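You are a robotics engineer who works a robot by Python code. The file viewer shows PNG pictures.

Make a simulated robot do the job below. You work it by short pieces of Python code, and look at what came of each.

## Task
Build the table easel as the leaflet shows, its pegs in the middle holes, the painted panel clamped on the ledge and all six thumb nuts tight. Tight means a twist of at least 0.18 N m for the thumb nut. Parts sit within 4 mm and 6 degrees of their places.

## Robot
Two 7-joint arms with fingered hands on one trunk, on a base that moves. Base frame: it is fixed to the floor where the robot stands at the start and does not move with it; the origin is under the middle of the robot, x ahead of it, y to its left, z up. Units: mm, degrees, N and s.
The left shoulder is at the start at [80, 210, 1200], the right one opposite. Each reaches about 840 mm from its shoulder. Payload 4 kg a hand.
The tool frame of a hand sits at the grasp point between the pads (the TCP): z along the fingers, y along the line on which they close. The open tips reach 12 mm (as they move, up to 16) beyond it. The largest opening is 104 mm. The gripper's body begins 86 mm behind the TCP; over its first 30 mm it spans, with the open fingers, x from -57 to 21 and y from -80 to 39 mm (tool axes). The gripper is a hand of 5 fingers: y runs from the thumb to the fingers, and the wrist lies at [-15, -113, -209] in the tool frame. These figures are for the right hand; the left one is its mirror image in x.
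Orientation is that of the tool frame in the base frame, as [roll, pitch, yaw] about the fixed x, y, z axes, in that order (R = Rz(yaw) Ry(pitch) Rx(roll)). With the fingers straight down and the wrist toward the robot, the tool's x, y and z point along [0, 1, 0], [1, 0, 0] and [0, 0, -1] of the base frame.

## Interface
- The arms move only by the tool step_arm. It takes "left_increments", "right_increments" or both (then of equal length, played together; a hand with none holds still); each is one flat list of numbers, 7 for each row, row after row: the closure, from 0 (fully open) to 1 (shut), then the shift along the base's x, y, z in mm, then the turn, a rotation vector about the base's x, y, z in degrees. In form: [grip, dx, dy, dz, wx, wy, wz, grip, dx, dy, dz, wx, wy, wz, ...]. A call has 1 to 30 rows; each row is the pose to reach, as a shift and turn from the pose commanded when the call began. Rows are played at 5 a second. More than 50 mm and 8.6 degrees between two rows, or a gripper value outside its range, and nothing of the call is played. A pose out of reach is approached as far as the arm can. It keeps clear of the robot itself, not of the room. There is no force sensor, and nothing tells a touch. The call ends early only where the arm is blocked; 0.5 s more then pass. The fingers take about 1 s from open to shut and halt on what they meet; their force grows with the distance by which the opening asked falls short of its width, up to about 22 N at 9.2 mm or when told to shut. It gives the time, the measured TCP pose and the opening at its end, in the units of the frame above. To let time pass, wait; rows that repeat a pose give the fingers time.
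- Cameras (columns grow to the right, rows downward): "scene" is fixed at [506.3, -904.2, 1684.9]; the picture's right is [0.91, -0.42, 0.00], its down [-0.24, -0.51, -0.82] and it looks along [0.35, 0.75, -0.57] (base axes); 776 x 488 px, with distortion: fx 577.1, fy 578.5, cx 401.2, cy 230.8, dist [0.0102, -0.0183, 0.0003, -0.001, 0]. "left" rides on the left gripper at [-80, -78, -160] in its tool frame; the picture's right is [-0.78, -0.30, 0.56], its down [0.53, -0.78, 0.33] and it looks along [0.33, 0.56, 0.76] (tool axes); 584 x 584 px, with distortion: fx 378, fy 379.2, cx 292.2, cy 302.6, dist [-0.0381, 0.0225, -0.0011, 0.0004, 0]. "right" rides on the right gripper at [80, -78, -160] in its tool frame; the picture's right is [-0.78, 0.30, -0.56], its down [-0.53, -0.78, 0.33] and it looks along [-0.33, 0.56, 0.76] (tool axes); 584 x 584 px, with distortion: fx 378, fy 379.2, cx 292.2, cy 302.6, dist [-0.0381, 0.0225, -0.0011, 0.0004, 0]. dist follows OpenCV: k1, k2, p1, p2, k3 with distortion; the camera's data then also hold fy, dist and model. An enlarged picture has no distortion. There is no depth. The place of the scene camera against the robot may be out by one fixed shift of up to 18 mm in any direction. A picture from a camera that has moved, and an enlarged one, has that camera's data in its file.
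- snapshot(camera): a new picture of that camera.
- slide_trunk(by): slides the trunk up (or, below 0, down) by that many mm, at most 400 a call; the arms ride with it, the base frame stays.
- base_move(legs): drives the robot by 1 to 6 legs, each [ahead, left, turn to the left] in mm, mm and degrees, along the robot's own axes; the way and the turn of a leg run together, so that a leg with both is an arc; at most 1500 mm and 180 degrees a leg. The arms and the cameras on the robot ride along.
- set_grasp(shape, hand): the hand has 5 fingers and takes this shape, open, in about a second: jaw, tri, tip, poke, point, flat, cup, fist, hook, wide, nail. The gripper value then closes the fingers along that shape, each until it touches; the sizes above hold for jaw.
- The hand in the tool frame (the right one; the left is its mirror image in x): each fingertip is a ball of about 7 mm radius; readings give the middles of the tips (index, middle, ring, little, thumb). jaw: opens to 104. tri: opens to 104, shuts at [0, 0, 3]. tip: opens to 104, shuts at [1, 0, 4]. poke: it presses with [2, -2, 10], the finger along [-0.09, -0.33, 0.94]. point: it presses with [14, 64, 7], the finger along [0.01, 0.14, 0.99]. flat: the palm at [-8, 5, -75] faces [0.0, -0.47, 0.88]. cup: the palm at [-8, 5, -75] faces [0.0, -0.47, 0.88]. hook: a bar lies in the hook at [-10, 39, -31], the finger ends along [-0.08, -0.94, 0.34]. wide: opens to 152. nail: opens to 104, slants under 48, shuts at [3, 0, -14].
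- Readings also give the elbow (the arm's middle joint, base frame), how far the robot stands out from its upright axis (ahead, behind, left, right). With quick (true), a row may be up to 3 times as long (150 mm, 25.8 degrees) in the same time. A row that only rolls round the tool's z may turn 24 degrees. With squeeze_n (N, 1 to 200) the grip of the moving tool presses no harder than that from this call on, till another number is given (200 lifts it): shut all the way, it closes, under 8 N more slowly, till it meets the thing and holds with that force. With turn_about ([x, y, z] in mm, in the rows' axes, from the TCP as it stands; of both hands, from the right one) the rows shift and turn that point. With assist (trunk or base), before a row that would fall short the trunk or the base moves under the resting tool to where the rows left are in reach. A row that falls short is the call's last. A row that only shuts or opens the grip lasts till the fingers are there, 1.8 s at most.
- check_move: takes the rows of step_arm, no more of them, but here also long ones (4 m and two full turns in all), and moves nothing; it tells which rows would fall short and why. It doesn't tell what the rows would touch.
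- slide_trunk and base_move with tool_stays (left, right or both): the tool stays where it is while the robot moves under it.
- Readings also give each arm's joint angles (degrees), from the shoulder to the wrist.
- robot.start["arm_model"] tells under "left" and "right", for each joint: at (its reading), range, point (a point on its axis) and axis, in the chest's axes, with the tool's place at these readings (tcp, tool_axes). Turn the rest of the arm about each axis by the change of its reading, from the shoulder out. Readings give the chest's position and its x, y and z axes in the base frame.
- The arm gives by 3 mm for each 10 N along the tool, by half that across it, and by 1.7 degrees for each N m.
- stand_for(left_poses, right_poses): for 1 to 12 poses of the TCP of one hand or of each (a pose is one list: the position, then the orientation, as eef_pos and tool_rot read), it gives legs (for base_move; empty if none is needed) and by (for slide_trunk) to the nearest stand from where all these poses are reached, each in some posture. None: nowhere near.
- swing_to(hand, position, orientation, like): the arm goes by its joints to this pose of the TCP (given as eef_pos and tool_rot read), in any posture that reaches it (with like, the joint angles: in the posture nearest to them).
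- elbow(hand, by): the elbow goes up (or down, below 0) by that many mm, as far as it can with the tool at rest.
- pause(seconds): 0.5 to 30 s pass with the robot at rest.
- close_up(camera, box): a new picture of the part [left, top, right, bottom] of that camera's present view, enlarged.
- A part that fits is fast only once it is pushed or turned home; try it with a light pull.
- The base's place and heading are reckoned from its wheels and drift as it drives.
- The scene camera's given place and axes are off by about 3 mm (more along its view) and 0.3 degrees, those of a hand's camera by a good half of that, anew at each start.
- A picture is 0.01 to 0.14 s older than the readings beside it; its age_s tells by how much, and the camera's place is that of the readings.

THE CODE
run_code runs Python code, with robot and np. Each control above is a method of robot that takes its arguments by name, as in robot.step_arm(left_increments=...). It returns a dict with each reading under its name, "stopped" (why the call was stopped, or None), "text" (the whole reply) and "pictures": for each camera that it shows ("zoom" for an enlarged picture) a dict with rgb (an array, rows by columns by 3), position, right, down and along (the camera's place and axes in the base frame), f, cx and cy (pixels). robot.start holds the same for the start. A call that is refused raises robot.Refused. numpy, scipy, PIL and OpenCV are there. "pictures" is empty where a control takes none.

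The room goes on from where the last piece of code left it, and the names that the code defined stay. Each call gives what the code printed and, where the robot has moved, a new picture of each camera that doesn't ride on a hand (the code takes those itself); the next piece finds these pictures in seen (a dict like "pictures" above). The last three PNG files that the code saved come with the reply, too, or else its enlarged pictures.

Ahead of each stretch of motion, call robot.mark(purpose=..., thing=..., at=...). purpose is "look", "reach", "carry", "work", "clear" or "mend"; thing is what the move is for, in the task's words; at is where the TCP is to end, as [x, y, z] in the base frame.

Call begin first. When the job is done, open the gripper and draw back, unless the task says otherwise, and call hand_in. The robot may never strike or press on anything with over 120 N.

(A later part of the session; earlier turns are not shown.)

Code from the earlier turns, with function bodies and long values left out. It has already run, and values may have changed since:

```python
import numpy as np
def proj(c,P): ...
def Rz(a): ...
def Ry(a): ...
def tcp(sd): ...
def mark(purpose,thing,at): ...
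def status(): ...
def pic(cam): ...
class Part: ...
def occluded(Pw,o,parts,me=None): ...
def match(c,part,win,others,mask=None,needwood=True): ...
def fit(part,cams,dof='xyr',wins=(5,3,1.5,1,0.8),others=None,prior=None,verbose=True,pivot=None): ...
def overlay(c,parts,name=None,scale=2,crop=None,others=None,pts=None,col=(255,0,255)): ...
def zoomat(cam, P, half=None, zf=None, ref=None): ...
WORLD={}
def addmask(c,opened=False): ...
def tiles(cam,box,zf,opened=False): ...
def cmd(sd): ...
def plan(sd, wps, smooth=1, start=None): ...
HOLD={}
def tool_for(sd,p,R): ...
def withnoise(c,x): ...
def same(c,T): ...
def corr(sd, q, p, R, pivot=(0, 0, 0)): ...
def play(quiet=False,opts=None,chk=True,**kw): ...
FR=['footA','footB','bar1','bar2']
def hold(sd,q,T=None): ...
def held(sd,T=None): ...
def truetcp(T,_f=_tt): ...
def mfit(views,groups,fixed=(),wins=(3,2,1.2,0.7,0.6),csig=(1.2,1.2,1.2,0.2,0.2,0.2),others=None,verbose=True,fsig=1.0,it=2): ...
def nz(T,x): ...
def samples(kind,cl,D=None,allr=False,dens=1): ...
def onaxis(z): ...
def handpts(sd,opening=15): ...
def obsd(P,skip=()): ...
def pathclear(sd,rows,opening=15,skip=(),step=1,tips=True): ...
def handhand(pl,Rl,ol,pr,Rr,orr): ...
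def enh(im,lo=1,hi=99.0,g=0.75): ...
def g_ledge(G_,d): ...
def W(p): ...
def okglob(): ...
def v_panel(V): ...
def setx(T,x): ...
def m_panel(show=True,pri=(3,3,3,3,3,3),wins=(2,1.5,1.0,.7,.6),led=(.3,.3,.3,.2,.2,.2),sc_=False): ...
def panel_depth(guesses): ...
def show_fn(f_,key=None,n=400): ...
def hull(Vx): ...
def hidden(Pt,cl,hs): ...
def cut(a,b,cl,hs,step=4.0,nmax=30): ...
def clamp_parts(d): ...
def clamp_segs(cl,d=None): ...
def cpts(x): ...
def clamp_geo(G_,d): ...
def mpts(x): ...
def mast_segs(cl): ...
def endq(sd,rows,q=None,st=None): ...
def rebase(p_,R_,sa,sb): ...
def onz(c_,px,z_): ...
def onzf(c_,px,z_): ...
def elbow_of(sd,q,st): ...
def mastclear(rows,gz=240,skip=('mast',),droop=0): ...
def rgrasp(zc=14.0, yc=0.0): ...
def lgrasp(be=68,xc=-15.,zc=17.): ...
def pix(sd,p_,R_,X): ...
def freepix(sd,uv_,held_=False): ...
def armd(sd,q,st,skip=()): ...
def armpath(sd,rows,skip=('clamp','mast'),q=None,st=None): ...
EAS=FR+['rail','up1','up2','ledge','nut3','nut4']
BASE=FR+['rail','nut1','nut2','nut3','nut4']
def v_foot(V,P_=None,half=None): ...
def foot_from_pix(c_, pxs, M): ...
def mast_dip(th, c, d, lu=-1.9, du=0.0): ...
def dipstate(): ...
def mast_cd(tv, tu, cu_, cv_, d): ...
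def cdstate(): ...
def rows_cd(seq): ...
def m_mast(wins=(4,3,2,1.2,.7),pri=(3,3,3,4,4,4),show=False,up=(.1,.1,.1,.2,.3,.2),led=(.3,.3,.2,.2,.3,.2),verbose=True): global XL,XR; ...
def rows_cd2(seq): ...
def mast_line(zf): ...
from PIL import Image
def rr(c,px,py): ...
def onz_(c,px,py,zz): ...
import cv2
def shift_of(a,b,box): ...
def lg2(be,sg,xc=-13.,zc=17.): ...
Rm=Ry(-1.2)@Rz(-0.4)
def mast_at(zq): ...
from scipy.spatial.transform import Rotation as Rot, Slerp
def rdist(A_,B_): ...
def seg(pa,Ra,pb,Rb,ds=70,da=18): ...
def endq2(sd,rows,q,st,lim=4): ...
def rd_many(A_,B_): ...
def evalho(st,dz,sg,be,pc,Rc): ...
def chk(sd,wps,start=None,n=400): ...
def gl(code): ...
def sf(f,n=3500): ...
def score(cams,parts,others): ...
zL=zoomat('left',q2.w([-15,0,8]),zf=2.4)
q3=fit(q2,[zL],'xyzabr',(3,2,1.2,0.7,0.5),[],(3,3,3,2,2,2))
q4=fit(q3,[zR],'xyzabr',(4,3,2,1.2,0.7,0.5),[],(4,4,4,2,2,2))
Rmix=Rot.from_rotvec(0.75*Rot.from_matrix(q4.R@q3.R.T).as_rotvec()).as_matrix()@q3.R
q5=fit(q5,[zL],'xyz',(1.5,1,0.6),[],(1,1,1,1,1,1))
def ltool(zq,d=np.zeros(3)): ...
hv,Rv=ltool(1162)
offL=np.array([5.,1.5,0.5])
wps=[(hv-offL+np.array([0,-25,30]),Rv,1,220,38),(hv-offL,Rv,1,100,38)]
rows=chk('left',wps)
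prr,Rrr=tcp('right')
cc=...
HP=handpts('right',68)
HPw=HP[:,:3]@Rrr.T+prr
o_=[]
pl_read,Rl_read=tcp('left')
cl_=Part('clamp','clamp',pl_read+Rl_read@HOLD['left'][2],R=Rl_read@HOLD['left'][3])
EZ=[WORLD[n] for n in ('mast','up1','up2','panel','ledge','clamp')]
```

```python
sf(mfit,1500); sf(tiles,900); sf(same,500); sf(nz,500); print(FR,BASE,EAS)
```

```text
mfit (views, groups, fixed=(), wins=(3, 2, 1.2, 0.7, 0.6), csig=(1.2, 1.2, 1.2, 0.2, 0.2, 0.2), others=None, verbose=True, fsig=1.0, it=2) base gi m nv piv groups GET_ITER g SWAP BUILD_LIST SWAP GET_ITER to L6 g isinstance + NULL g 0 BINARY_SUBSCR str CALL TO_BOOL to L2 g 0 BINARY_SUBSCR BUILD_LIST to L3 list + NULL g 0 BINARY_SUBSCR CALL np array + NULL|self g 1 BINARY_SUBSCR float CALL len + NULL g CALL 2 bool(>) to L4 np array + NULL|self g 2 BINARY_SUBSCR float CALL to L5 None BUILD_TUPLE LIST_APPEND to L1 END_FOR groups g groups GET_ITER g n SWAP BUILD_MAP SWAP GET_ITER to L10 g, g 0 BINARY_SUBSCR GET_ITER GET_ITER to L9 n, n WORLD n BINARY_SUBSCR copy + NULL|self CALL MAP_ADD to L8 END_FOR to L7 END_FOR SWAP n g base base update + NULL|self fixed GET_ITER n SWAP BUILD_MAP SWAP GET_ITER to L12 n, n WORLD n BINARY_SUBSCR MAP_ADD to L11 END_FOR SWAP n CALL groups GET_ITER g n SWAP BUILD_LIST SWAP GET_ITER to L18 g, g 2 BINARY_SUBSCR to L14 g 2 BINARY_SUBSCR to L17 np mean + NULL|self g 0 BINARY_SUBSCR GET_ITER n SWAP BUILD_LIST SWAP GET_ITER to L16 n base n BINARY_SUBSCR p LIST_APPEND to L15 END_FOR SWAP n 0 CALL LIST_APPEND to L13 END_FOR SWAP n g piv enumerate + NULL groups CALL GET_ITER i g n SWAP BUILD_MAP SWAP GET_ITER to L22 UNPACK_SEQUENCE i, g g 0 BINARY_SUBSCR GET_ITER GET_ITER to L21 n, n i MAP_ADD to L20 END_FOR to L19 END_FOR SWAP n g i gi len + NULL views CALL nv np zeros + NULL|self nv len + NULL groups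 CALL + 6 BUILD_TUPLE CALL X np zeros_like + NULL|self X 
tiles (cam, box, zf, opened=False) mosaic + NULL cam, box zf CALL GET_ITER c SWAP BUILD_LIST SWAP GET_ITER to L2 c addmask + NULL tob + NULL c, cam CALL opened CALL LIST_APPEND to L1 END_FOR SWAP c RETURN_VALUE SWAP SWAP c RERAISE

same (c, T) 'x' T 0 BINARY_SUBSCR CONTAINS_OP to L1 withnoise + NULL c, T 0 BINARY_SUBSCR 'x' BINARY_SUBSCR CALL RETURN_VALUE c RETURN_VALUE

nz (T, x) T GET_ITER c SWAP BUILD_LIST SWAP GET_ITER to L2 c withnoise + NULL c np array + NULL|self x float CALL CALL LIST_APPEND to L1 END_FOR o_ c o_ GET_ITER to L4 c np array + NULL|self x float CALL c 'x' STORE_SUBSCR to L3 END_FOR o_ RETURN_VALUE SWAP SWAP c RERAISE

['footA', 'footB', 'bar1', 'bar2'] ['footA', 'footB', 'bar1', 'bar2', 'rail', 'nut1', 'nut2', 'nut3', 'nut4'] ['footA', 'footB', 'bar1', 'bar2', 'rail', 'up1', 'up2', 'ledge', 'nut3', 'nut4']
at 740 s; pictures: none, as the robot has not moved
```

```python
sf(withnoise,900); sf(match,2600); sf(addmask,700); sf(truetcp,600)
```

```text
withnoise (c, x) recal + NULL c HE c 'cam' BINARY_SUBSCR BINARY_SUBSCR x + CALL RETURN_VALUE

match (c, part, win, others, mask=None, needwood=True) prep + NULL c CALL c 'position' BINARY_SUBSCR part p - part R @ cl samples + NULL part kind cl CALL UNPACK_SEQUENCE P, T V, S part w + NULL|self P CALL Pw Pw, c 'position' BINARY_SUBSCR - c 'along' BINARY_SUBSCR @ dep proj + NULL c, Pw CALL uv proj + NULL c, Pw 0.5 T * part R T @ + CALL uv - t2 np linalg norm + NULL|self t2 1 ('axis',) CALL_KW 1e-09 + ln, t2 ln None None BUILD_SLICE None BUILD_TUPLE BINARY_SUBSCR /= t2 np c_ t2 None None BUILD_SLICE 1 BUILD_TUPLE BINARY_SUBSCR UNARY_NEGATIVE t2 None None BUILD_SLICE 0 BUILD_TUPLE BINARY_SUBSCR BUILD_TUPLE BINARY_SUBSCR n2 c 'f' BINARY_SUBSCR np maximum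 + NULL|self dep 1 CALL / ppm c 'rgb' BINARY_SUBSCR shape None 2 BINARY_SLICE UNPACK_SEQUENCE H Wd V, dep 30 > & uv None None BUILD_SLICE 0 BUILD_TUPLE BINARY_SUBSCR 5 > & uv None None BUILD_SLICE 1 BUILD_TUPLE BINARY_SUBSCR 5 > & uv None None BUILD_SLICE 0 BUILD_TUPLE BINARY_SUBSCR Wd 6 - < & uv None None BUILD_SLICE 1 BUILD_TUPLE BINARY_SUBSCR H 6 - < & ln 0.5 / ppm / 0.2 > & ok ok np linalg norm + NULL|self Pw, c 'position' BINARY_SUBSCR - 1 ('axis',) CALL_KW dep 1.7 * < &= ok ok any + NULL|self CALL TO_BOOL to L1 None np where + NULL|self ok CALL 0 BINARY_SUBSCR idx idx occluded + NULL Pw idx BINARY_SUBSCR c 'position' BINARY_SUBSCR part BUILD_LIST others GET_ITER q SWAP BUILD_LIST SWAP GET_ITER to L4 q q name part name bool(!=) to L3 to L2 q LIST_APPEND to L2 END_FOR SWAP q + part, S idx BINARY_SUBSCR CALL UNARY_INVERT BINARY_SUBSCR idx 'mask' c CONTAINS_OP to L5 len + NULL idx CALL TO_BOOL to L5 idx c 'mask' BINARY_SUBSCR uv idx 1 BUILD_TUPLE BINARY_SUBSCR astype + NULL|self int CALL uv idx 0 BUILD_TUPLE BINARY_SUBSCR astype + NULL|self int CALL BUILD_TUPLE BINARY_SUBSCR UNARY_INVERT BINARY_SUBSCR idx len + NULL idx CALL TO_BOOL to L6 None np maximum + NULL|self win ppm idx BINARY_SUBSCR * 2.0 CALL wpx int + NULL np ceil + NULL|self wpx max + NULL|self CALL CALL CALL 2 + n 0.5 st np arange + NULL|self n UNARY_NEGATIVE n st 2 / + st CALL s 0 prof (-2, -1, 0, 1, 2) GET_ITER to L8 k uv idx None None None BUILD_SLICE BUILD_TUPLE BINARY_SUBSCR s None None None BUILD_SLICE None BUILD_TUPLE BINARY_SUBSCR n2 idx None None None BUILD_SLICE BUILD_TUPLE BINARY_SUBSCR * + k 0.8 * t2 idx None None None BUILD_SLICE BUILD_TUPLE BINARY_SUBSCR * + X prof cv2 remap + NULL|self c 'fl' BINARY_SUBSCR X (Ellipsis, 0) BINARY_SUBSCR astype + NULL|self np float32 CALL X (Ellipsis, 1) BINARY_SUBSCR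 astype + NULL|self np float32 CALL cv2 INTER_LINEAR cv2 BORDER_REPLICATE ('borderMode',) CALL_KW 5 / + prof to L7 END_FOR np s
addmask (c, opened=False) c 'cam' BINARY_SUBSCR 'scene' bool(==) to L1 c RETURN_VALUE c 'rgb' BINARY_SUBSCR shape None 2 BINARY_SLICE UNPACK_SEQUENCE H, Wd np zeros + NULL|self H, Wd BUILD_TUPLE np uint8 CALL m opened TO_BOOL to L2 PALM THUMB FING BUILD_LIST to L3 PALM BUILD_LIST GET_ITER to L7 P P copy + NULL|self CALL P c 'cam' BINARY_SUBSCR 'left' bool(==) to L5 584 P None None BUILD_SLICE 0 BUILD_TUPLE BINARY_SUBSCR - P None None BUILD_SLICE 0 BUILD_TUPLE STORE_SUBSCR 'dist' c CONTAINS_OP to L6 cv2 undistortPoints + NULL|self P reshape + NULL|self -1 1 2 CALL np array + NULL|self BUILD_LIST (378, 0, 292.2) LIST_EXTEND BUILD_LIST (0, 379.2, 302.6) LIST_EXTEND BUILD_LIST (0, 0, 1.0) LIST_E
truetcp (T, _f=<function truetcp at 0x7f87af422660>) _f T CALL UNPACK_SEQUENCE p, R p, R TOFF T 0 BINARY_SUBSCR 'cam' BINARY_SUBSCR BINARY_SUBSCR @ - R BUILD_TUPLE RETURN_VALUE
at 740 s; pictures: none, as the robot has not moved
```

```python
def vis_pts(c,parts,others):
    Ps=[];Ts=[]
    for q in parts:
        cl=(c['position']-q.p)@q.R
        P_,T_,V_,S_=samples(q.kind,cl)
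        Pw=q.w(P_); dep=(Pw-c['position'])@c['along']
        ok=V_&(dep>30)&(np.linalg.norm(Pw-c['position'],axis=1)<1.7*dep)
        idx=np.where(ok)[0]
        if not len(idx): continue
        idx=idx[~occluded(Pw[idx],c['position'],[q]+[o for o in others if o.name!=q.name],q,S_[idx])]
        Ps.append(Pw[idx]);Ts.append(T_[idx]@q.R.T)
    return np.vstack(Ps),np.vstack(Ts)
def coarse(c,parts,others=None,rad=9,step=0.5,sig=1.0):
    others=list(WORLD.values()) if others is None else others
    Pw,Tw=vis_pts(c,parts,others)
    uv_=proj(c,Pw); H_,W_=c['rgb'].shape[:2]
    ok=(uv_[:,0]>8)&(uv_[:,1]>8)&(uv_[:,0]<W_-8)&(uv_[:,1]<H_-8)
    if 'mask' in c: ok[ok]&=~c['mask'][uv_[ok,1].astype(int),uv_[ok,0].astype(int)]
    Pw,Tw,uv_=Pw[ok],Tw[ok],uv_[ok]
    t2=proj(c,Pw+0.5*Tw)-uv_; t2/=np.linalg.norm(t2,axis=1)[:,None]+1e-9; n2=np.c_[-t2[:,1],t2[:,0]]
    fl=cv2.GaussianBlur(255*np.sqrt(c['rgb'].astype(np.float32)/255),(0,0),sig)
    gx=cv2.Sobel(fl,cv2.CV_32F,1,0)/8; gy=cv2.Sobel(fl,cv2.CV_32F,0,1)/8
    d0=Pw.mean(0)-c['position']; d0/=np.linalg.norm(d0)
    e1=np.cross(c['down'],d0); e1/=np.linalg.norm(e1); e2=np.cross(d0,e1)
    J1=proj(c,Pw+e1)-uv_; J2=proj(c,Pw+e2)-uv_
    gs=np.arange(-rad,rad+1e-6,step); S_=np.zeros((len(gs),len(gs)))
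    for i,a in enumerate(gs):
        U=(uv_+a*J1)[None]+gs[:,None,None]*J2[None]
        x=U[...,0].astype(np.float32);y=U[...,1].astype(np.float32)
        ax=cv2.remap(gx,x,y,cv2.INTER_LINEAR);ay=cv2.remap(gy,x,y,cv2.INTER_LINEAR)
        gn=np.linalg.norm(ax*n2[None,:,0,None]+ay*n2[None,:,1,None],axis=2); gt=np.linalg.norm(ax*t2[None,:,0,None]+ay*t2[None,:,1,None],axis=2)
        S_[i]=np.minimum(np.maximum(gn-1.5*gt,0),8).mean(1)
    i,j=np.unravel_index(S_.argmax(),S_.shape)
    return gs[i]*e1+gs[j]*e2,round(float(S_.max()),2),round(float(np.median(S_)),2)
def initx(sd,parts,x0=None,zf=1.0,P_=None,rad=9,opened=False):
    c=addmask(pic(sd) if P_ is None else zoomat(sd,P_,zf=zf),opened)
    x0=np.zeros(6) if x0 is None else np.array(x0,float)
    t,a,b=coarse(withnoise(c,x0),parts,rad=rad)
    x=x0.copy(); x[:3]+=tcp(sd)[1].T@(-t)
    print('  init',sd,x.round(1),a,b)
    return x
TOPS=['mast','up1','up2','panel','ledge']
XL=initx('left',[WORLD[n] for n in TOPS],x0=np.r_[tcp('left')[1].T@(cmd('left')[0]-tcp('left')[0])*0.7,0,0,0])
XR=initx('right',[WORLD[n] for n in TOPS+BASE],P_=np.array([820,240,980.]),zf=1.8)
print(XL,XR)
zl_=withnoise(addmask(pic('left')),XL); zr_1=withnoise(zoomat('right',np.array([816,261,1110.]),zf=3.5),XR)
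t,a,b=coarse(zr_1,[WORLD['clamp']],rad=10); print(t,a,b)
t2_,a,b=coarse(zl_,[WORLD['clamp']],rad=10); print(t2_,a,b)
```

```text
init left [-4.1  1.1 -4.4  0.   0.   0. ] 5.74 1.84
  init right [3.2 0.4 0.1 0.  0.  0. ] 5.43 2.01
[-4.15  1.12 -4.39  0.    0.    0.  ] [3.17 0.4  0.1  0.   0.   0.  ]
[-5.04 -1.01 -2.2 ] 5.39 0.77
[-1.02 -1.55 -5.39] 5.68 1.52
at 740 s; pictures: 6664_zoom.png, 6667_zoom.png
```

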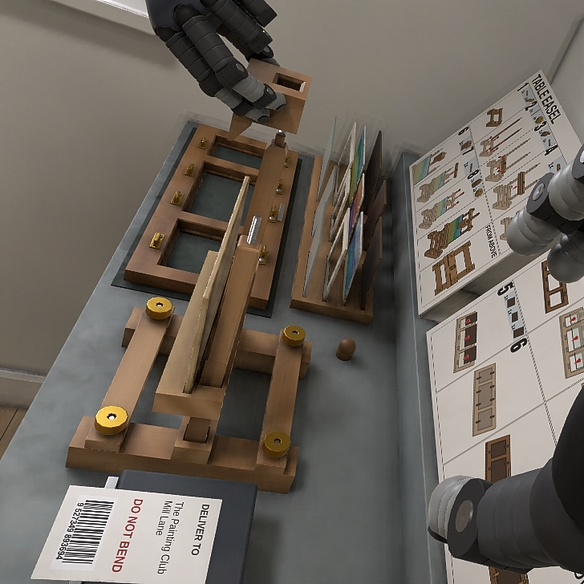

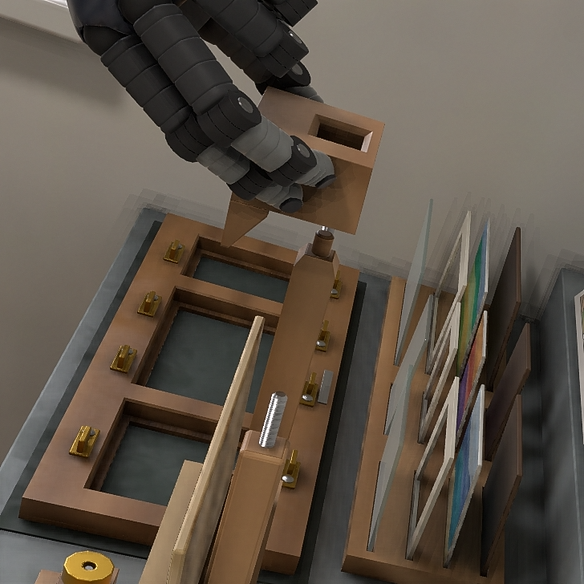

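```python
def m_clamp(init=True,show=True,pri=(3,3,3,2,2,2)):
    global XL,XR
    if init:
        pl_,Rl_=tcp('left'); Rx_=Rot.from_rotvec(np.radians(XL[3:])).as_matrix()
        WORLD['clamp']=Part('clamp','clamp',pl_+Rl_@(XL[:3]+HOLD['left'][2]),R=Rl_@Rx_@HOLD['left'][3])
    TL_=setx(tiles('left',[150,130,584,520],2.4),XL)
    cz=WORLD['clamp'].p[2]
    TR_=setx([addmask(zoomat('right',np.array([812,261,cz-5]),zf=6)),addmask(zoomat('right',np.array([812,261,1040.]),zf=4)),addmask(zoomat('right',np.array([820,230,900.]),zf=3))],XR)
    V=mfit([TL_,TR_],[('clamp',pri,WORLD['clamp'].w([-8,0,10])),('mast',(.3,.3,.3,.5,.5,1.0),WORLD['mast'].p),('panel',(.3,.3,.3,.2,1.0,.3),WORLD['panel'].p),('up1',(.1,.1,.1,.2,.3,.2)),('up2',(.1,.1,.1,.2,.3,.2))],fixed=['ledge']+BASE,wins=(2.5,1.8,1.2,0.7,0.6),csig=(3,3,3,.3,.3,.3))
    XL=np.array(V[0][0]['x']);XR=np.array(V[1][0]['x'])
    q=WORLD['clamp'];m=WORLD['mast']; Rm_=m.R@Rz(-90)
    d=q.p-mast_at(q.p[2]); e_=Rot.from_matrix(q.R@Rm_.T).as_rotvec(degrees=True)
    print('clamp z %.1f'%q.p[2],'off',d.round(1),'rot',e_.round(1),'panel top',WORLD['panel'].w([0,0,127.8]).round(1))
    if show:
        EZ=[WORLD[n] for n in ('mast','up1','up2','panel','clamp')]
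        overlay(withnoise(zoomat('left',q.w([-20,0,-20]),zf=1.6),XL),EZ,'a.png',scale=1.6)
        overlay(V[1][0],EZ,'b.png',scale=1.6)
    return V
V_=m_clamp()
```

```text
left [-4.16, 0.3, -4.57, -0.22, 0.29, -0.15] {'clamp': (430, 0.12), 'mast': (134, 0.07), 'panel': (95, 0.07), 'up1': (78, 0.1), 'ledge': (4, 0.08), 'up2': (11, 0.13)}
  right [5.36, 0.59, -0.78, 0.01, -0.19, -0.12] {'clamp': (122, 0.14), 'mast': (139, 0.1), 'panel': (254, 0.18), 'up1': (213, 0.09), 'ledge': (237, 0.14), 'footA': (94, 0.13), 'bar1': (115, 0.4), 'bar2': (133, 0.24), 'nut2': (170, 0.5), 'nut3': (169, 0.41), 'footB': (78, 0.28), 'rail': (49, 0.12), 'nut1': (76, 0.48), 'nut4': (83, 0.3)}
   clamp [812.41, 261.61, 1161.69] [0.27, -1.06, -0.47] d [-0.42, 2.29, -0.76, 0.16, 0.11, 0.11] sd [0.16, 0.38, 0.18, 0.12, 0.12, 0.17]
   mast [822.32, 261.06, 835.32] [-0.9, -0.01, 89.93] d [-0.08, -0.14, -0.18, 0.0, 0.3, 0.33] sd [0.25, 0.25, 0.17, 0.08, 0.06, 0.31]
   panel [805.09, 261.11, 907.96] [-0.04, -2.84, -0.35] d [0.71, 0.23, -0.51, 0.02, 0.28, 0.11] sd [0.11, 0.18, 0.13, 0.08, 0.07, 0.03]
   up1 [822.43, 180.72, 804.48] [-0.01, -0.84, -0.5] d [0.08, -0.01, 0.09, 0.19, 0.26, 0.06] sd [0.08, 0.1, 0.09, 0.06, 0.03, 0.19]
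   up2 [823.44, 340.82, 804.42] [-0.33, -0.84, -0.58] d [0.0, -0.01, 0.01, 0.13, 0.15, -0.0] sd [0.1, 0.1, 0.1, 0.07, 0.15, 0.2]
clamp z 1161.7 off [-4.8  0.6  0. ] rot [ 0.3 -0.2 -0.4] panel top [ 798.8  261.2 1035.6]
at 740 s; pictures: a.png, b.png
```

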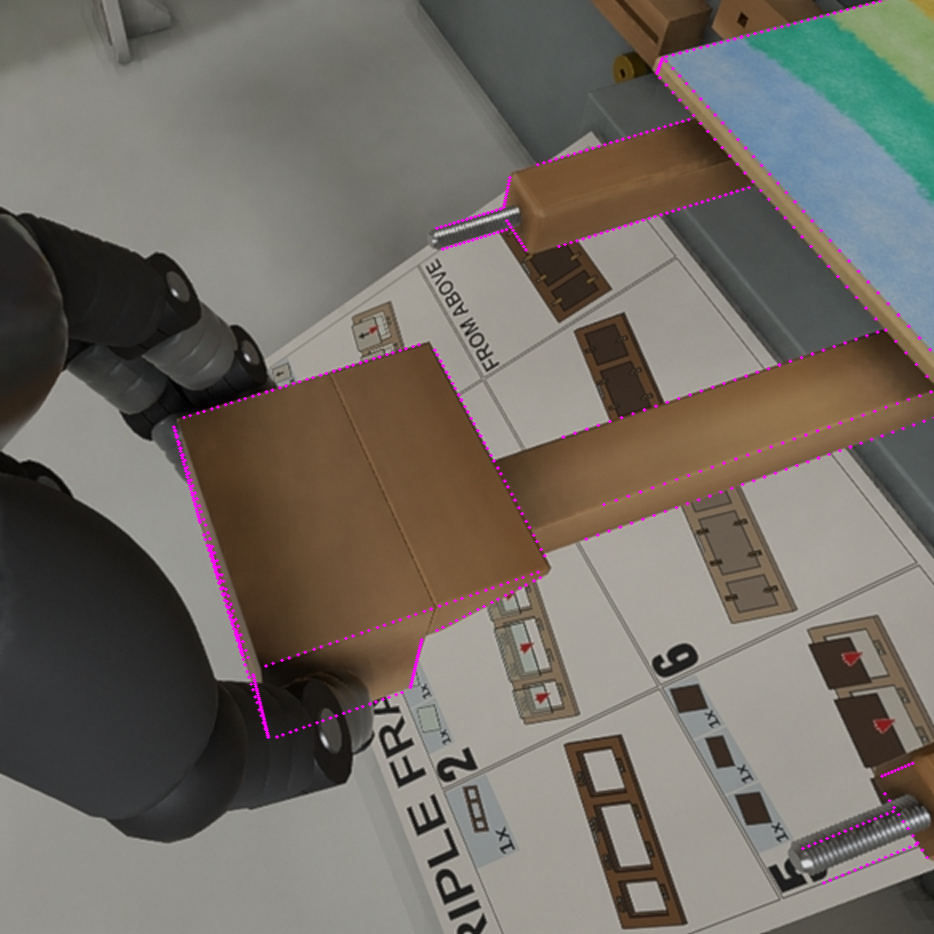

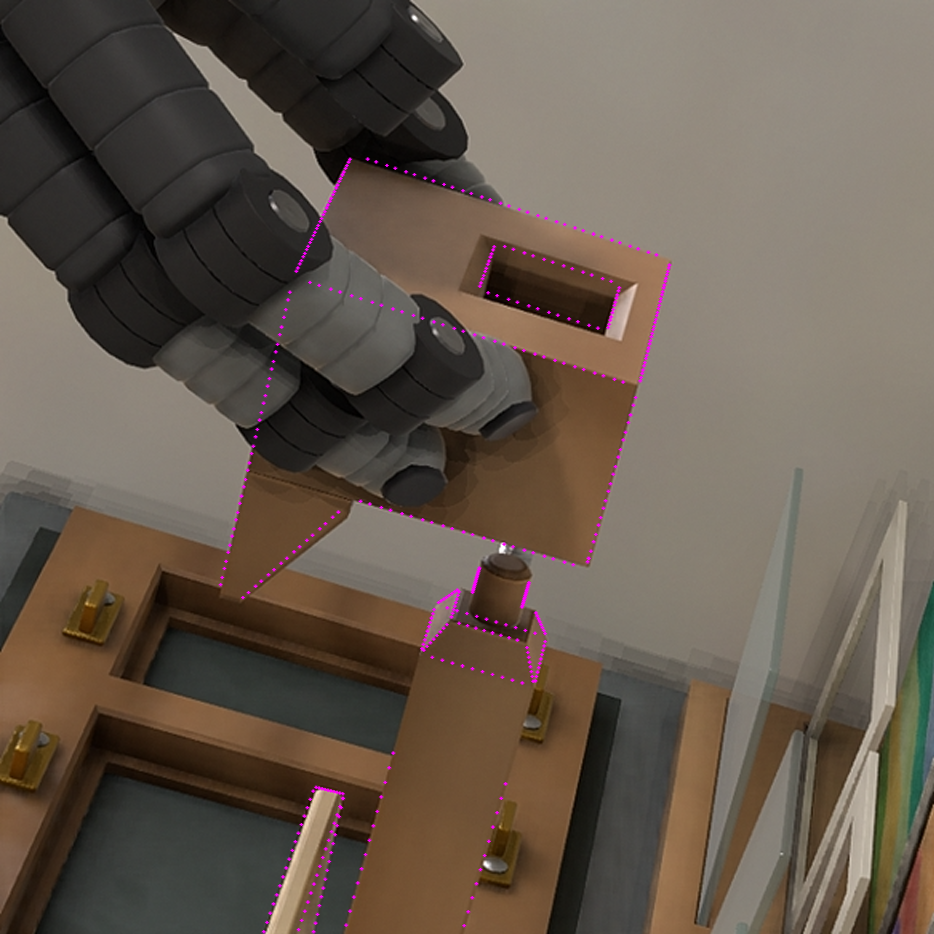

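```python
def Rmast(): return WORLD['mast'].R@Rz(-90)
q=WORLD['clamp']
pa,Ra=corr('left',q,mast_at(1148),Rmast())
pb_,Rb_=corr('left',q,mast_at(1116),Rmast())
rows=chk('left',[(pa,Ra,1,50,20),(pb_,Rb_,1,45,20)])
mark('carry','clamp block',pb_)
r=play(left=rows,opts=dict(squeeze_n=12))
hold_old=HOLD['left']
V_=m_clamp()
```

```text
7 1 every row is in reach
left at [809.3, 259.0, 1136.1] off [7.5, 1.7, 0.8] [0.06, 0.28, -0.19] open 45.6 q [57, -8, -26, 124, 57, -87, -130] t 741.5
  left [-5.55, -0.12, -5.57, -0.29, 0.45, -0.1] {'clamp': (443, 0.13), 'mast': (108, 0.04), 'up1': (90, 0.08), 'panel': (164, 0.14), 'ledge': (7, 0.38), 'up2': (24, 0.15)}
  right [5.3, 0.47, -0.71, 0.01, -0.2, -0.15] {'clamp': (192, 0.14), 'mast': (61, 0.18), 'panel': (311, 0.2), 'up1': (238, 0.09), 'ledge': (236, 0.11), 'footA': (94, 0.14), 'bar1': (116, 0.39), 'bar2': (133, 0.25), 'nut2': (170, 0.47), 'nut3': (169, 0.43), 'footB': (78, 0.25), 'rail': (49, 0.16), 'nut1': (77, 0.44), 'nut4': (83, 0.29)}
   clamp [818.35, 261.76, 1115.16] [-0.22, -0.99, -0.12] d [0.9, 1.35, -0.12, 0.21, 0.07, 0.19] sd [0.14, 0.31, 0.15, 0.11, 0.12, 0.17]
   mast [822.31, 260.99, 835.32] [-0.82, 0.03, 90.04] d [-0.01, -0.07, -0.0, -0.04, 0.08, 0.11] sd [0.28, 0.27, 0.3, 0.09, 0.07, 0.39]
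   panel [805.31, 261.01, 907.59] [0.19, -2.86, -0.32] d [0.22, -0.1, -0.37, 0.23, -0.03, 0.04] sd [0.1, 0.19, 0.13, 0.08, 0.06, 0.03]
   up1 [822.48, 180.72, 804.56] [0.05, -0.84, -0.48] d [0.05, -0.01, 0.08, 0.06, 0.0, 0.03] sd [0.08, 0.1, 0.09, 0.06, 0.03, 0.18]
   up2 [823.44, 340.82, 804.42] [-0.36, -0.83, -0.6] d [0.0, 0.01, 0.0, -0.02, 0.02, -0.03] sd [0.1, 0.1, 0.1, 0.06, 0.2, 0.2]
clamp z 1115.2 off [0.  0.6 0. ] rot [-0.2 -0.2 -0.2] panel top [ 798.9  260.6 1035.2]
at 741 s; pictures: scene, a.png, b.png
```

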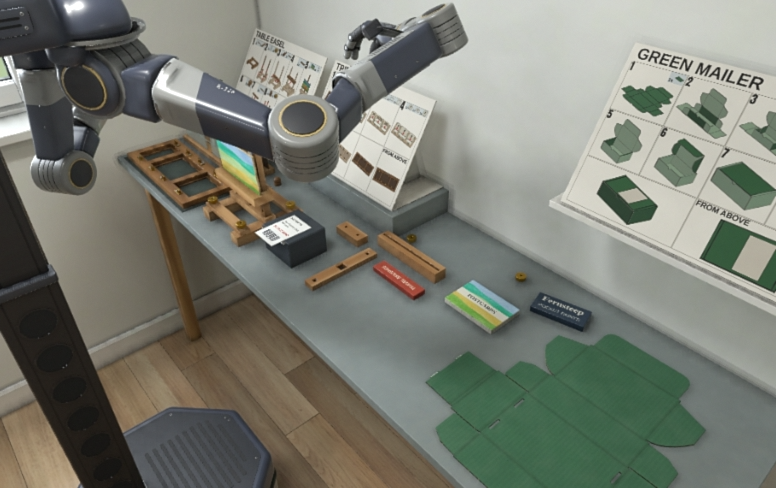

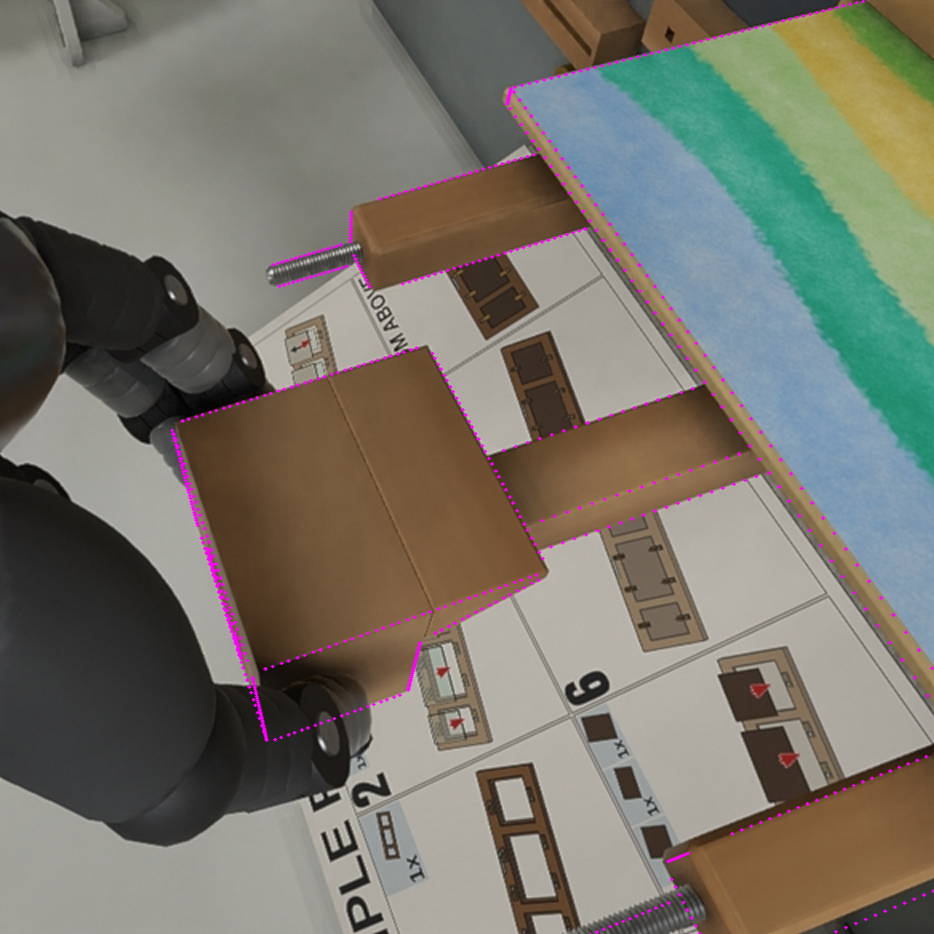

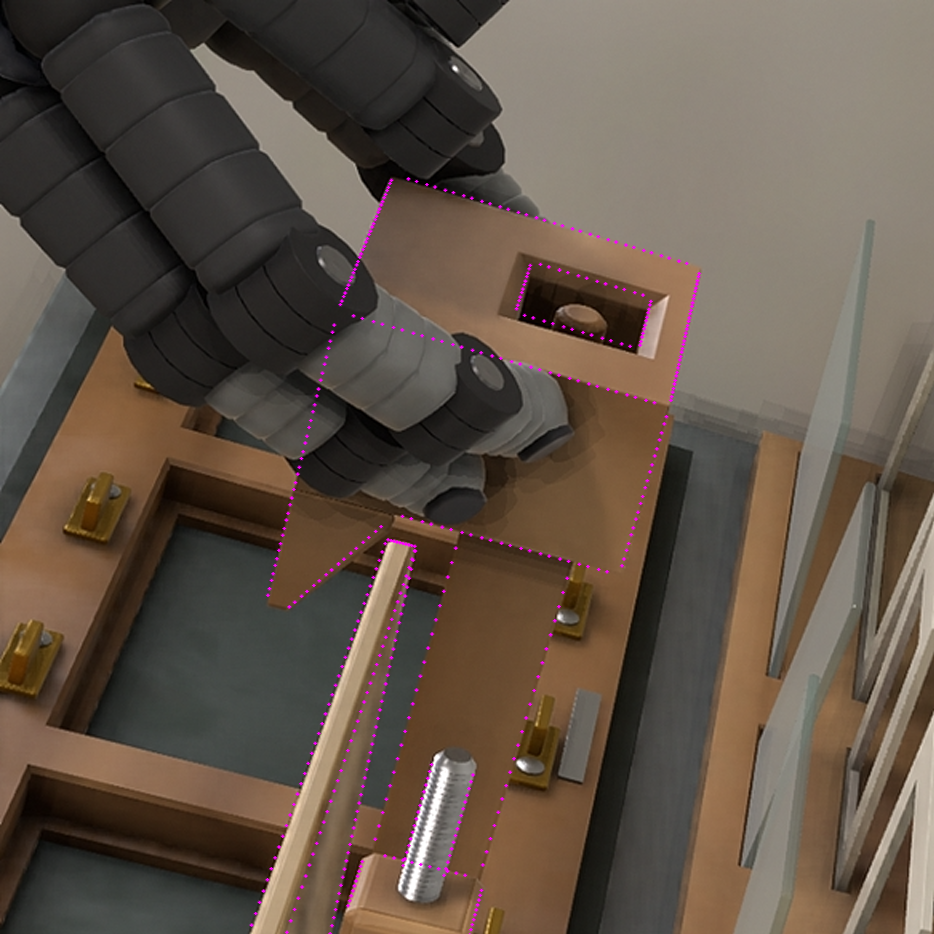

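```python
q=WORLD['clamp']
pl_,Rl_=tcp('left'); Rx_=Rot.from_rotvec(np.radians(XL[3:])).as_matrix()
HOLD['left']=('clamp','clamp',Rl_.T@(q.p-pl_)-XL[:3],(Rl_@Rx_).T@q.R)
pb_,Rb_=corr('left',q,mast_at(1046)+np.array([0,0.3,0]),Rmast())
rows=chk('left',[(pb_,Rb_,1,60,20)])
print(pathclear('left',rows,52,skip=('clamp',)))
mark('carry','clamp block',pb_)
r=play(left=rows,opts=dict(squeeze_n=12))
V_=m_clamp()
```

```text
7 1 every row is in reach
[(14.4, 'mast'), (14.3, 'mast'), (14.3, 'mast'), (14.2, 'mast'), (14.1, 'mast'), (14.0, 'mast'), (14.0, 'mast')]
left at [809.0, 258.4, 1068.4] off [6.2, 1.5, 2.2] [-0.08, 0.11, -0.26] open 45.6 q [60, -16, -26, 114, 57, -83, -146] t 743.1
  left [-3.63, 2.19, -4.8, 0.15, 0.07, -0.31] {'clamp': (381, 0.13), 'panel': (124, 0.16), 'up1': (51, 0.11), 'ledge': (27, 0.08), 'footB': (3, 0.06), 'rail': (31, 0.23), 'mast': (9, 0.07), 'up2': (8, 0.03)}
  right [5.09, 0.58, -0.6, 0.01, -0.18, -0.13] {'clamp': (219, 0.18), 'mast': (140, 0.11), 'panel': (193, 0.23), 'up1': (258, 0.06), 'ledge': (282, 0.08), 'bar2': (139, 0.29), 'nut2': (204, 0.39), 'footA': (95, 0.17), 'bar1': (115, 0.4), 'nut3': (169, 0.42), 'footB': (77, 0.28), 'rail': (48, 0.14), 'nut1': (76, 0.45), 'nut4': (83, 0.28)}
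   clamp [818.5, 260.51, 1046.74] [-0.06, -0.74, 0.18] d [0.5, -0.7, -0.68, 0.11, 0.26, 0.22] sd [0.1, 0.25, 0.16, 0.12, 0.11, 0.15]
   mast [822.3, 260.99, 835.17] [-0.94, -0.08, 90.08] d [-0.01, 0.0, -0.15, 0.11, -0.12, 0.04] sd [0.28, 0.29, 0.18, 0.09, 0.06, 0.44]
   panel [805.34, 261.14, 907.51] [0.26, -2.94, -0.35] d [0.03, 0.13, -0.08, 0.07, -0.08, -0.02] sd [0.11, 0.16, 0.17, 0.08, 0.07, 0.04]
   up1 [822.52, 180.71, 804.59] [0.03, -0.86, -0.44] d [0.05, -0.0, 0.02, -0.02, -0.02, 0.03] sd [0.08, 0.1, 0.09, 0.06, 0.03, 0.18]
   up2 [823.44, 340.83, 804.42] [-0.44, -0.83, -0.6] d [0.0, 0.01, -0.0, -0.08, 0.0, 0.0] sd [0.1, 0.1, 0.1, 0.07, 0.3, 0.2]
clamp z 1046.7 off [-0.3 -0.2  0. ] rot [-0.1  0.2  0.1] panel top [ 798.8  260.6 1035.1]
at 743 s; pictures: scene, a.png, b.png
```

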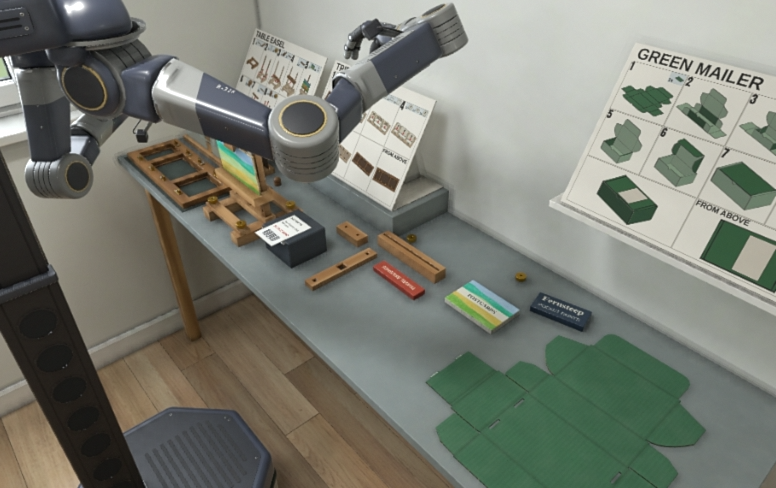

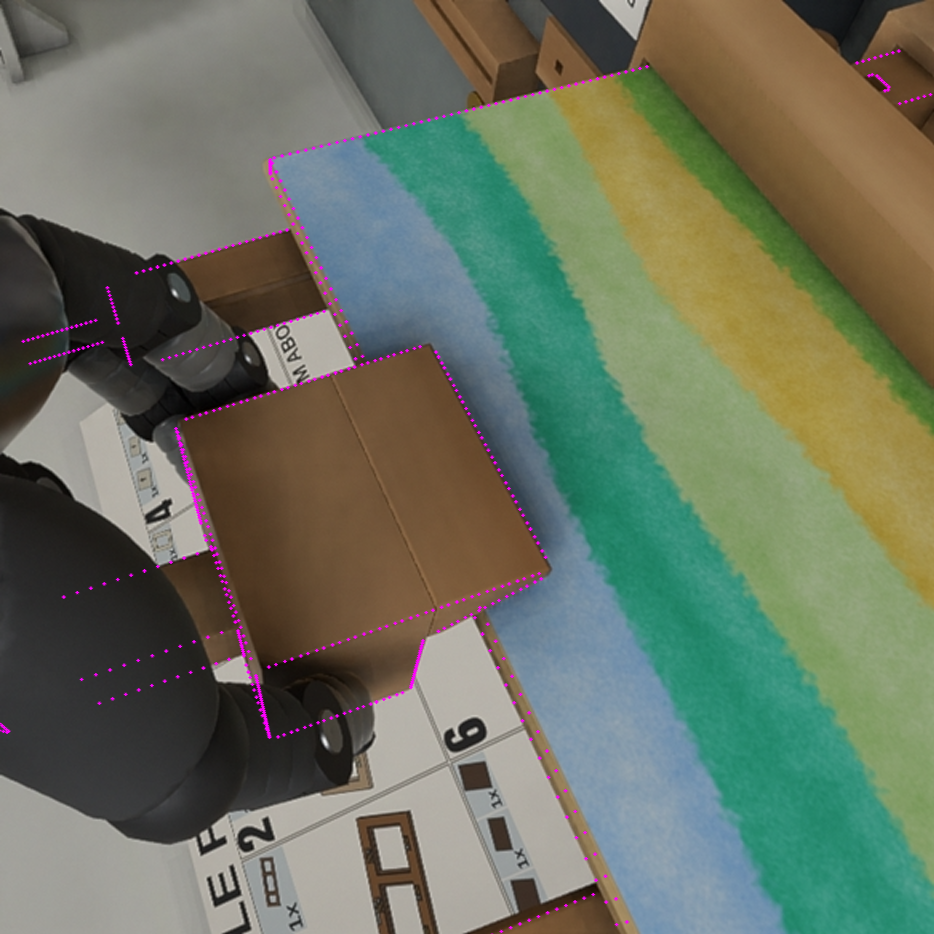

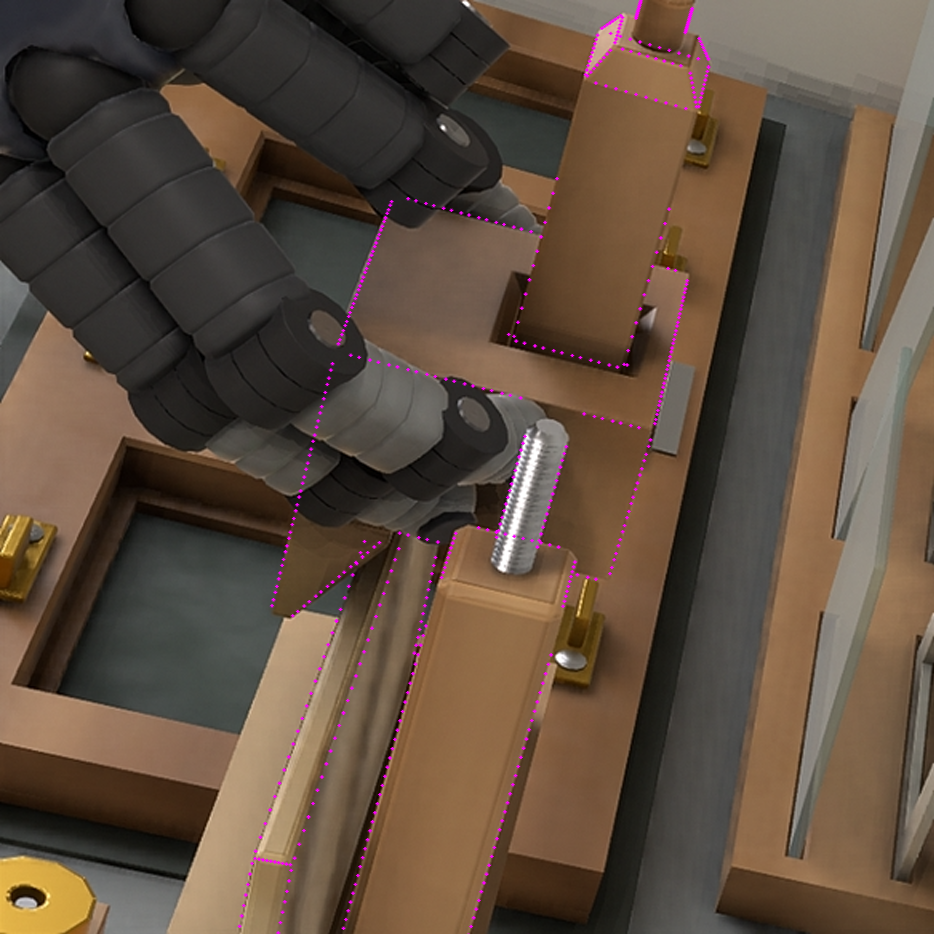

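```python
q=WORLD['clamp']
pl_,Rl_=tcp('left'); Rx_=Rot.from_rotvec(np.radians(XL[3:])).as_matrix()
HOLD['left']=('clamp','clamp',Rl_.T@(q.p-pl_)-XL[:3],(Rl_@Rx_).T@q.R)
pb_,Rb_=corr('left',q,mast_at(1035.0)+np.array([0,0.3,0]),Rmast())
rows=chk('left',[(pb_,Rb_,1,15,20)])
mark('work','clamp block',pb_)
r=play(left=rows,opts=dict(squeeze_n=12))
pn_=WORLD['panel']; pn_.R=Ry(1.0)@pn_.R; pn_.p=pn_.p+np.array([0,0,0.8])
V_=m_clamp()
```

```text
5 1 every row is in reach
left at [811.2, 258.2, 1058.6] off [7.9, 0.9, 4.2] [0.13, -0.19, -0.15] open 45.6 q [60, -16, -25, 113, 57, -81, -148] t 744.3
  left [-3.2, 2.27, -5.8, 0.25, 0.05, -0.24] {'clamp': (406, 0.12), 'panel': (139, 0.17), 'up1': (32, 0.12), 'ledge': (65, 0.11), 'footB': (3, 0.22), 'rail': (36, 0.42), 'mast': (7, 0.06), 'up2': (5, 0.02)}
  right [5.91, 1.19, -1.02, 0.05, -0.24, -0.12] {'clamp': (228, 0.15), 'mast': (125, 0.13), 'panel': (199, 0.23), 'up1': (258, 0.06), 'ledge': (201, 0.1), 'footA': (97, 0.2), 'bar2': (140, 0.24), 'nut2': (214, 0.4), 'bar1': (115, 0.42), 'nut3': (172, 0.4), 'footB': (75, 0.26), 'rail': (47, 0.11), 'nut1': (76, 0.48), 'nut4': (83, 0.26)}
   clamp [818.82, 260.92, 1037.23] [0.28, 0.17, -0.21] d [-1.78, 0.5, 0.39, -0.01, 1.41, -0.38] sd [0.1, 0.21, 0.13, 0.1, 0.1, 0.14]
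   mast [822.28, 260.96, 835.4] [-0.87, -0.07, 90.12] d [-0.02, -0.03, 0.23, -0.02, 0.07, 0.05] sd [0.28, 0.29, 0.18, 0.09, 0.06, 0.47]
   panel [805.25, 260.94, 908.04] [0.22, -1.2, -0.3] d [-0.09, -0.21, -0.27, -0.03, 0.74, 0.05] sd [0.12, 0.15, 0.12, 0.06, 0.07, 0.05]
   up1 [822.55, 180.71, 804.61] [0.03, -0.85, -0.47] d [0.03, -0.0, 0.03, -0.0, 0.0, -0.02] sd [0.08, 0.1, 0.1, 0.06, 0.03, 0.18]
   up2 [823.44, 340.82, 804.42] [-0.29, -0.83, -0.61] d [-0.0, -0.01, 0.0, 0.14, -0.0, -0.0] sd [0.1, 0.1, 0.1, 0.06, 0.3, 0.2]
clamp z 1037.2 off [-0.4  0.2  0. ] rot [ 0.2  1.  -0.3] panel top [ 802.6  260.5 1035.8]
at 744 s; pictures: scene, a.png, b.png
```

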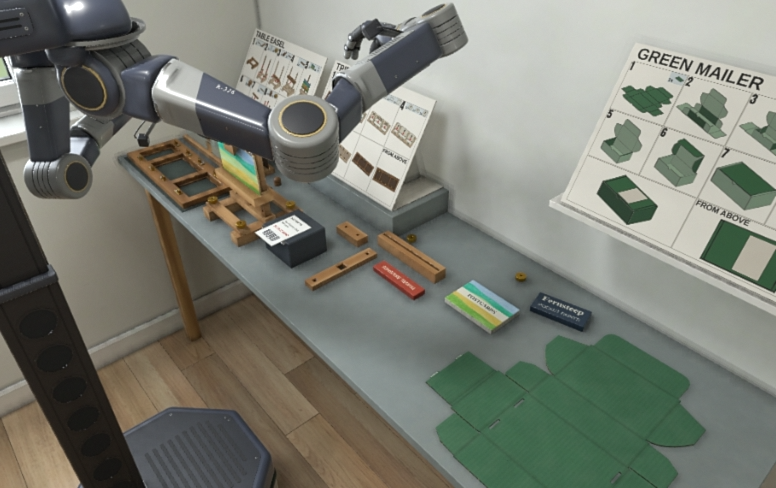

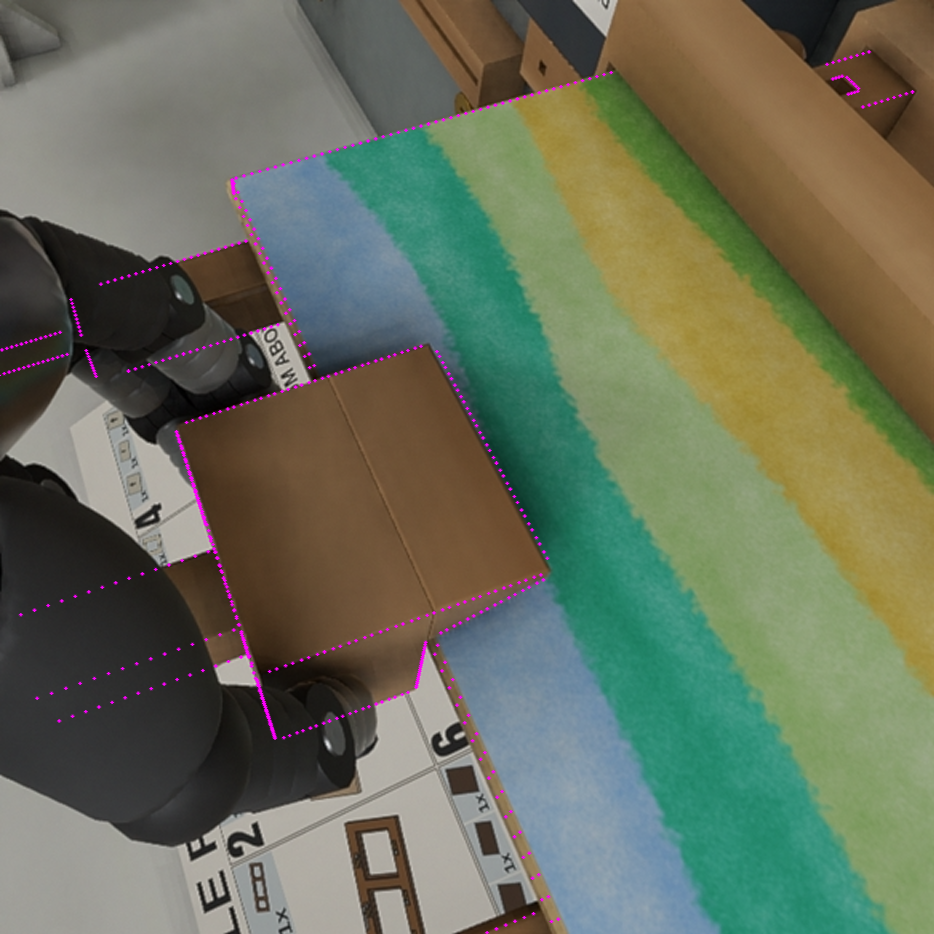

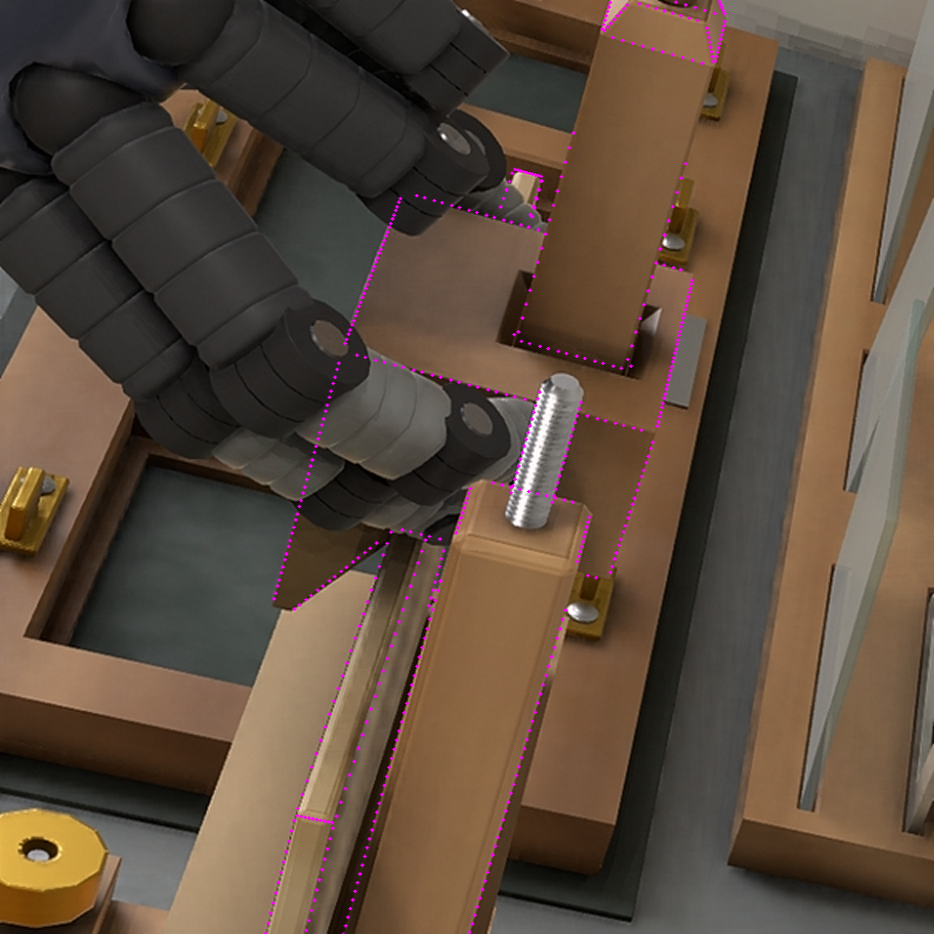

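```python
Pj=WORLD['clamp'].w([-17,26,0])
za=zoomat('left',Pj,zf=6); 
pc_,Rc_=cmd('left')
mark('work','clamp block',pc_+np.array([0,0,-2.]))
r=play(left=[(pc_,Rc_,1)]*2+plan('left',[(pc_+np.array([0,0,-2.2]),Rc_,1,6,10)]),opts=dict(squeeze_n=18))
V_=m_clamp(show=False)
zb=zoomat('left',Pj,zf=6)
Image.fromarray(np.hstack([enh(za['rgb']),enh(zb['rgb'])])).resize((1600,800),Image.LANCZOS).save('a.png')
```

```text
left at [808.8, 258.0, 1056.6] off [5.6, 0.7, 4.4] [-0.02, -0.29, -0.11] open 44.1 q [60, -16, -25, 112, 57, -81, -149] t 745.5
  left [-2.28, 2.85, -5.52, 0.22, -0.26, -0.07] {'clamp': (240, 0.05), 'panel': (131, 0.16), 'up1': (34, 0.14), 'ledge': (59, 0.18), 'footB': (3, 0.02), 'rail': (39, 0.2), 'mast': (6, 0.08), 'up2': (6, 0.03)}
  right [4.11, 2.04, -1.28, 0.16, -0.14, -0.16] {'clamp': (232, 0.14), 'mast': (116, 0.12), 'panel': (189, 0.22), 'up1': (253, 0.07), 'ledge': (282, 0.12), 'footA': (99, 0.19), 'bar2': (141, 0.23), 'nut2': (217, 0.4), 'bar1': (115, 0.44), 'nut3': (172, 0.45), 'footB': (78, 0.28), 'rail': (46, 0.2), 'nut1': (76, 0.5), 'nut4': (83, 0.21)}
   clamp [818.66, 260.7, 1036.95] [0.11, 0.71, -0.37] d [1.14, 0.67, 1.31, -0.14, 2.03, -0.64] sd [0.1, 0.22, 0.13, 0.11, 0.13, 0.14]
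   mast [822.25, 260.96, 835.48] [-0.92, -0.08, 90.0] d [-0.04, -0.01, 0.08, 0.02, -0.05, -0.13] sd [0.28, 0.29, 0.19, 0.1, 0.06, 0.48]
   panel [805.19, 260.74, 907.93] [0.15, -1.34, -0.27] d [-0.07, -0.19, -0.11, -0.08, -0.14, 0.02] sd [0.18, 0.15, 0.12, 0.06, 0.08, 0.07]
   up1 [822.59, 180.7, 804.65] [0.11, -0.88, -0.46] d [0.04, -0.01, 0.03, 0.07, -0.03, 0.0] sd [0.08, 0.1, 0.1, 0.06, 0.03, 0.18]
   up2 [823.44, 340.81, 804.42] [-0.18, -0.83, -0.61] d [-0.0, -0.01, 0.0, 0.11, -0.0, -0.0] sd [0.1, 0.1, 0.1, 0.07, 0.3, 0.2]
clamp z 1037.0 off [-0.4  0.   0. ] rot [ 0.   1.6 -0.4] panel top [ 802.2  260.4 1035.7]
at 746 s; pictures: scene, a.png
```

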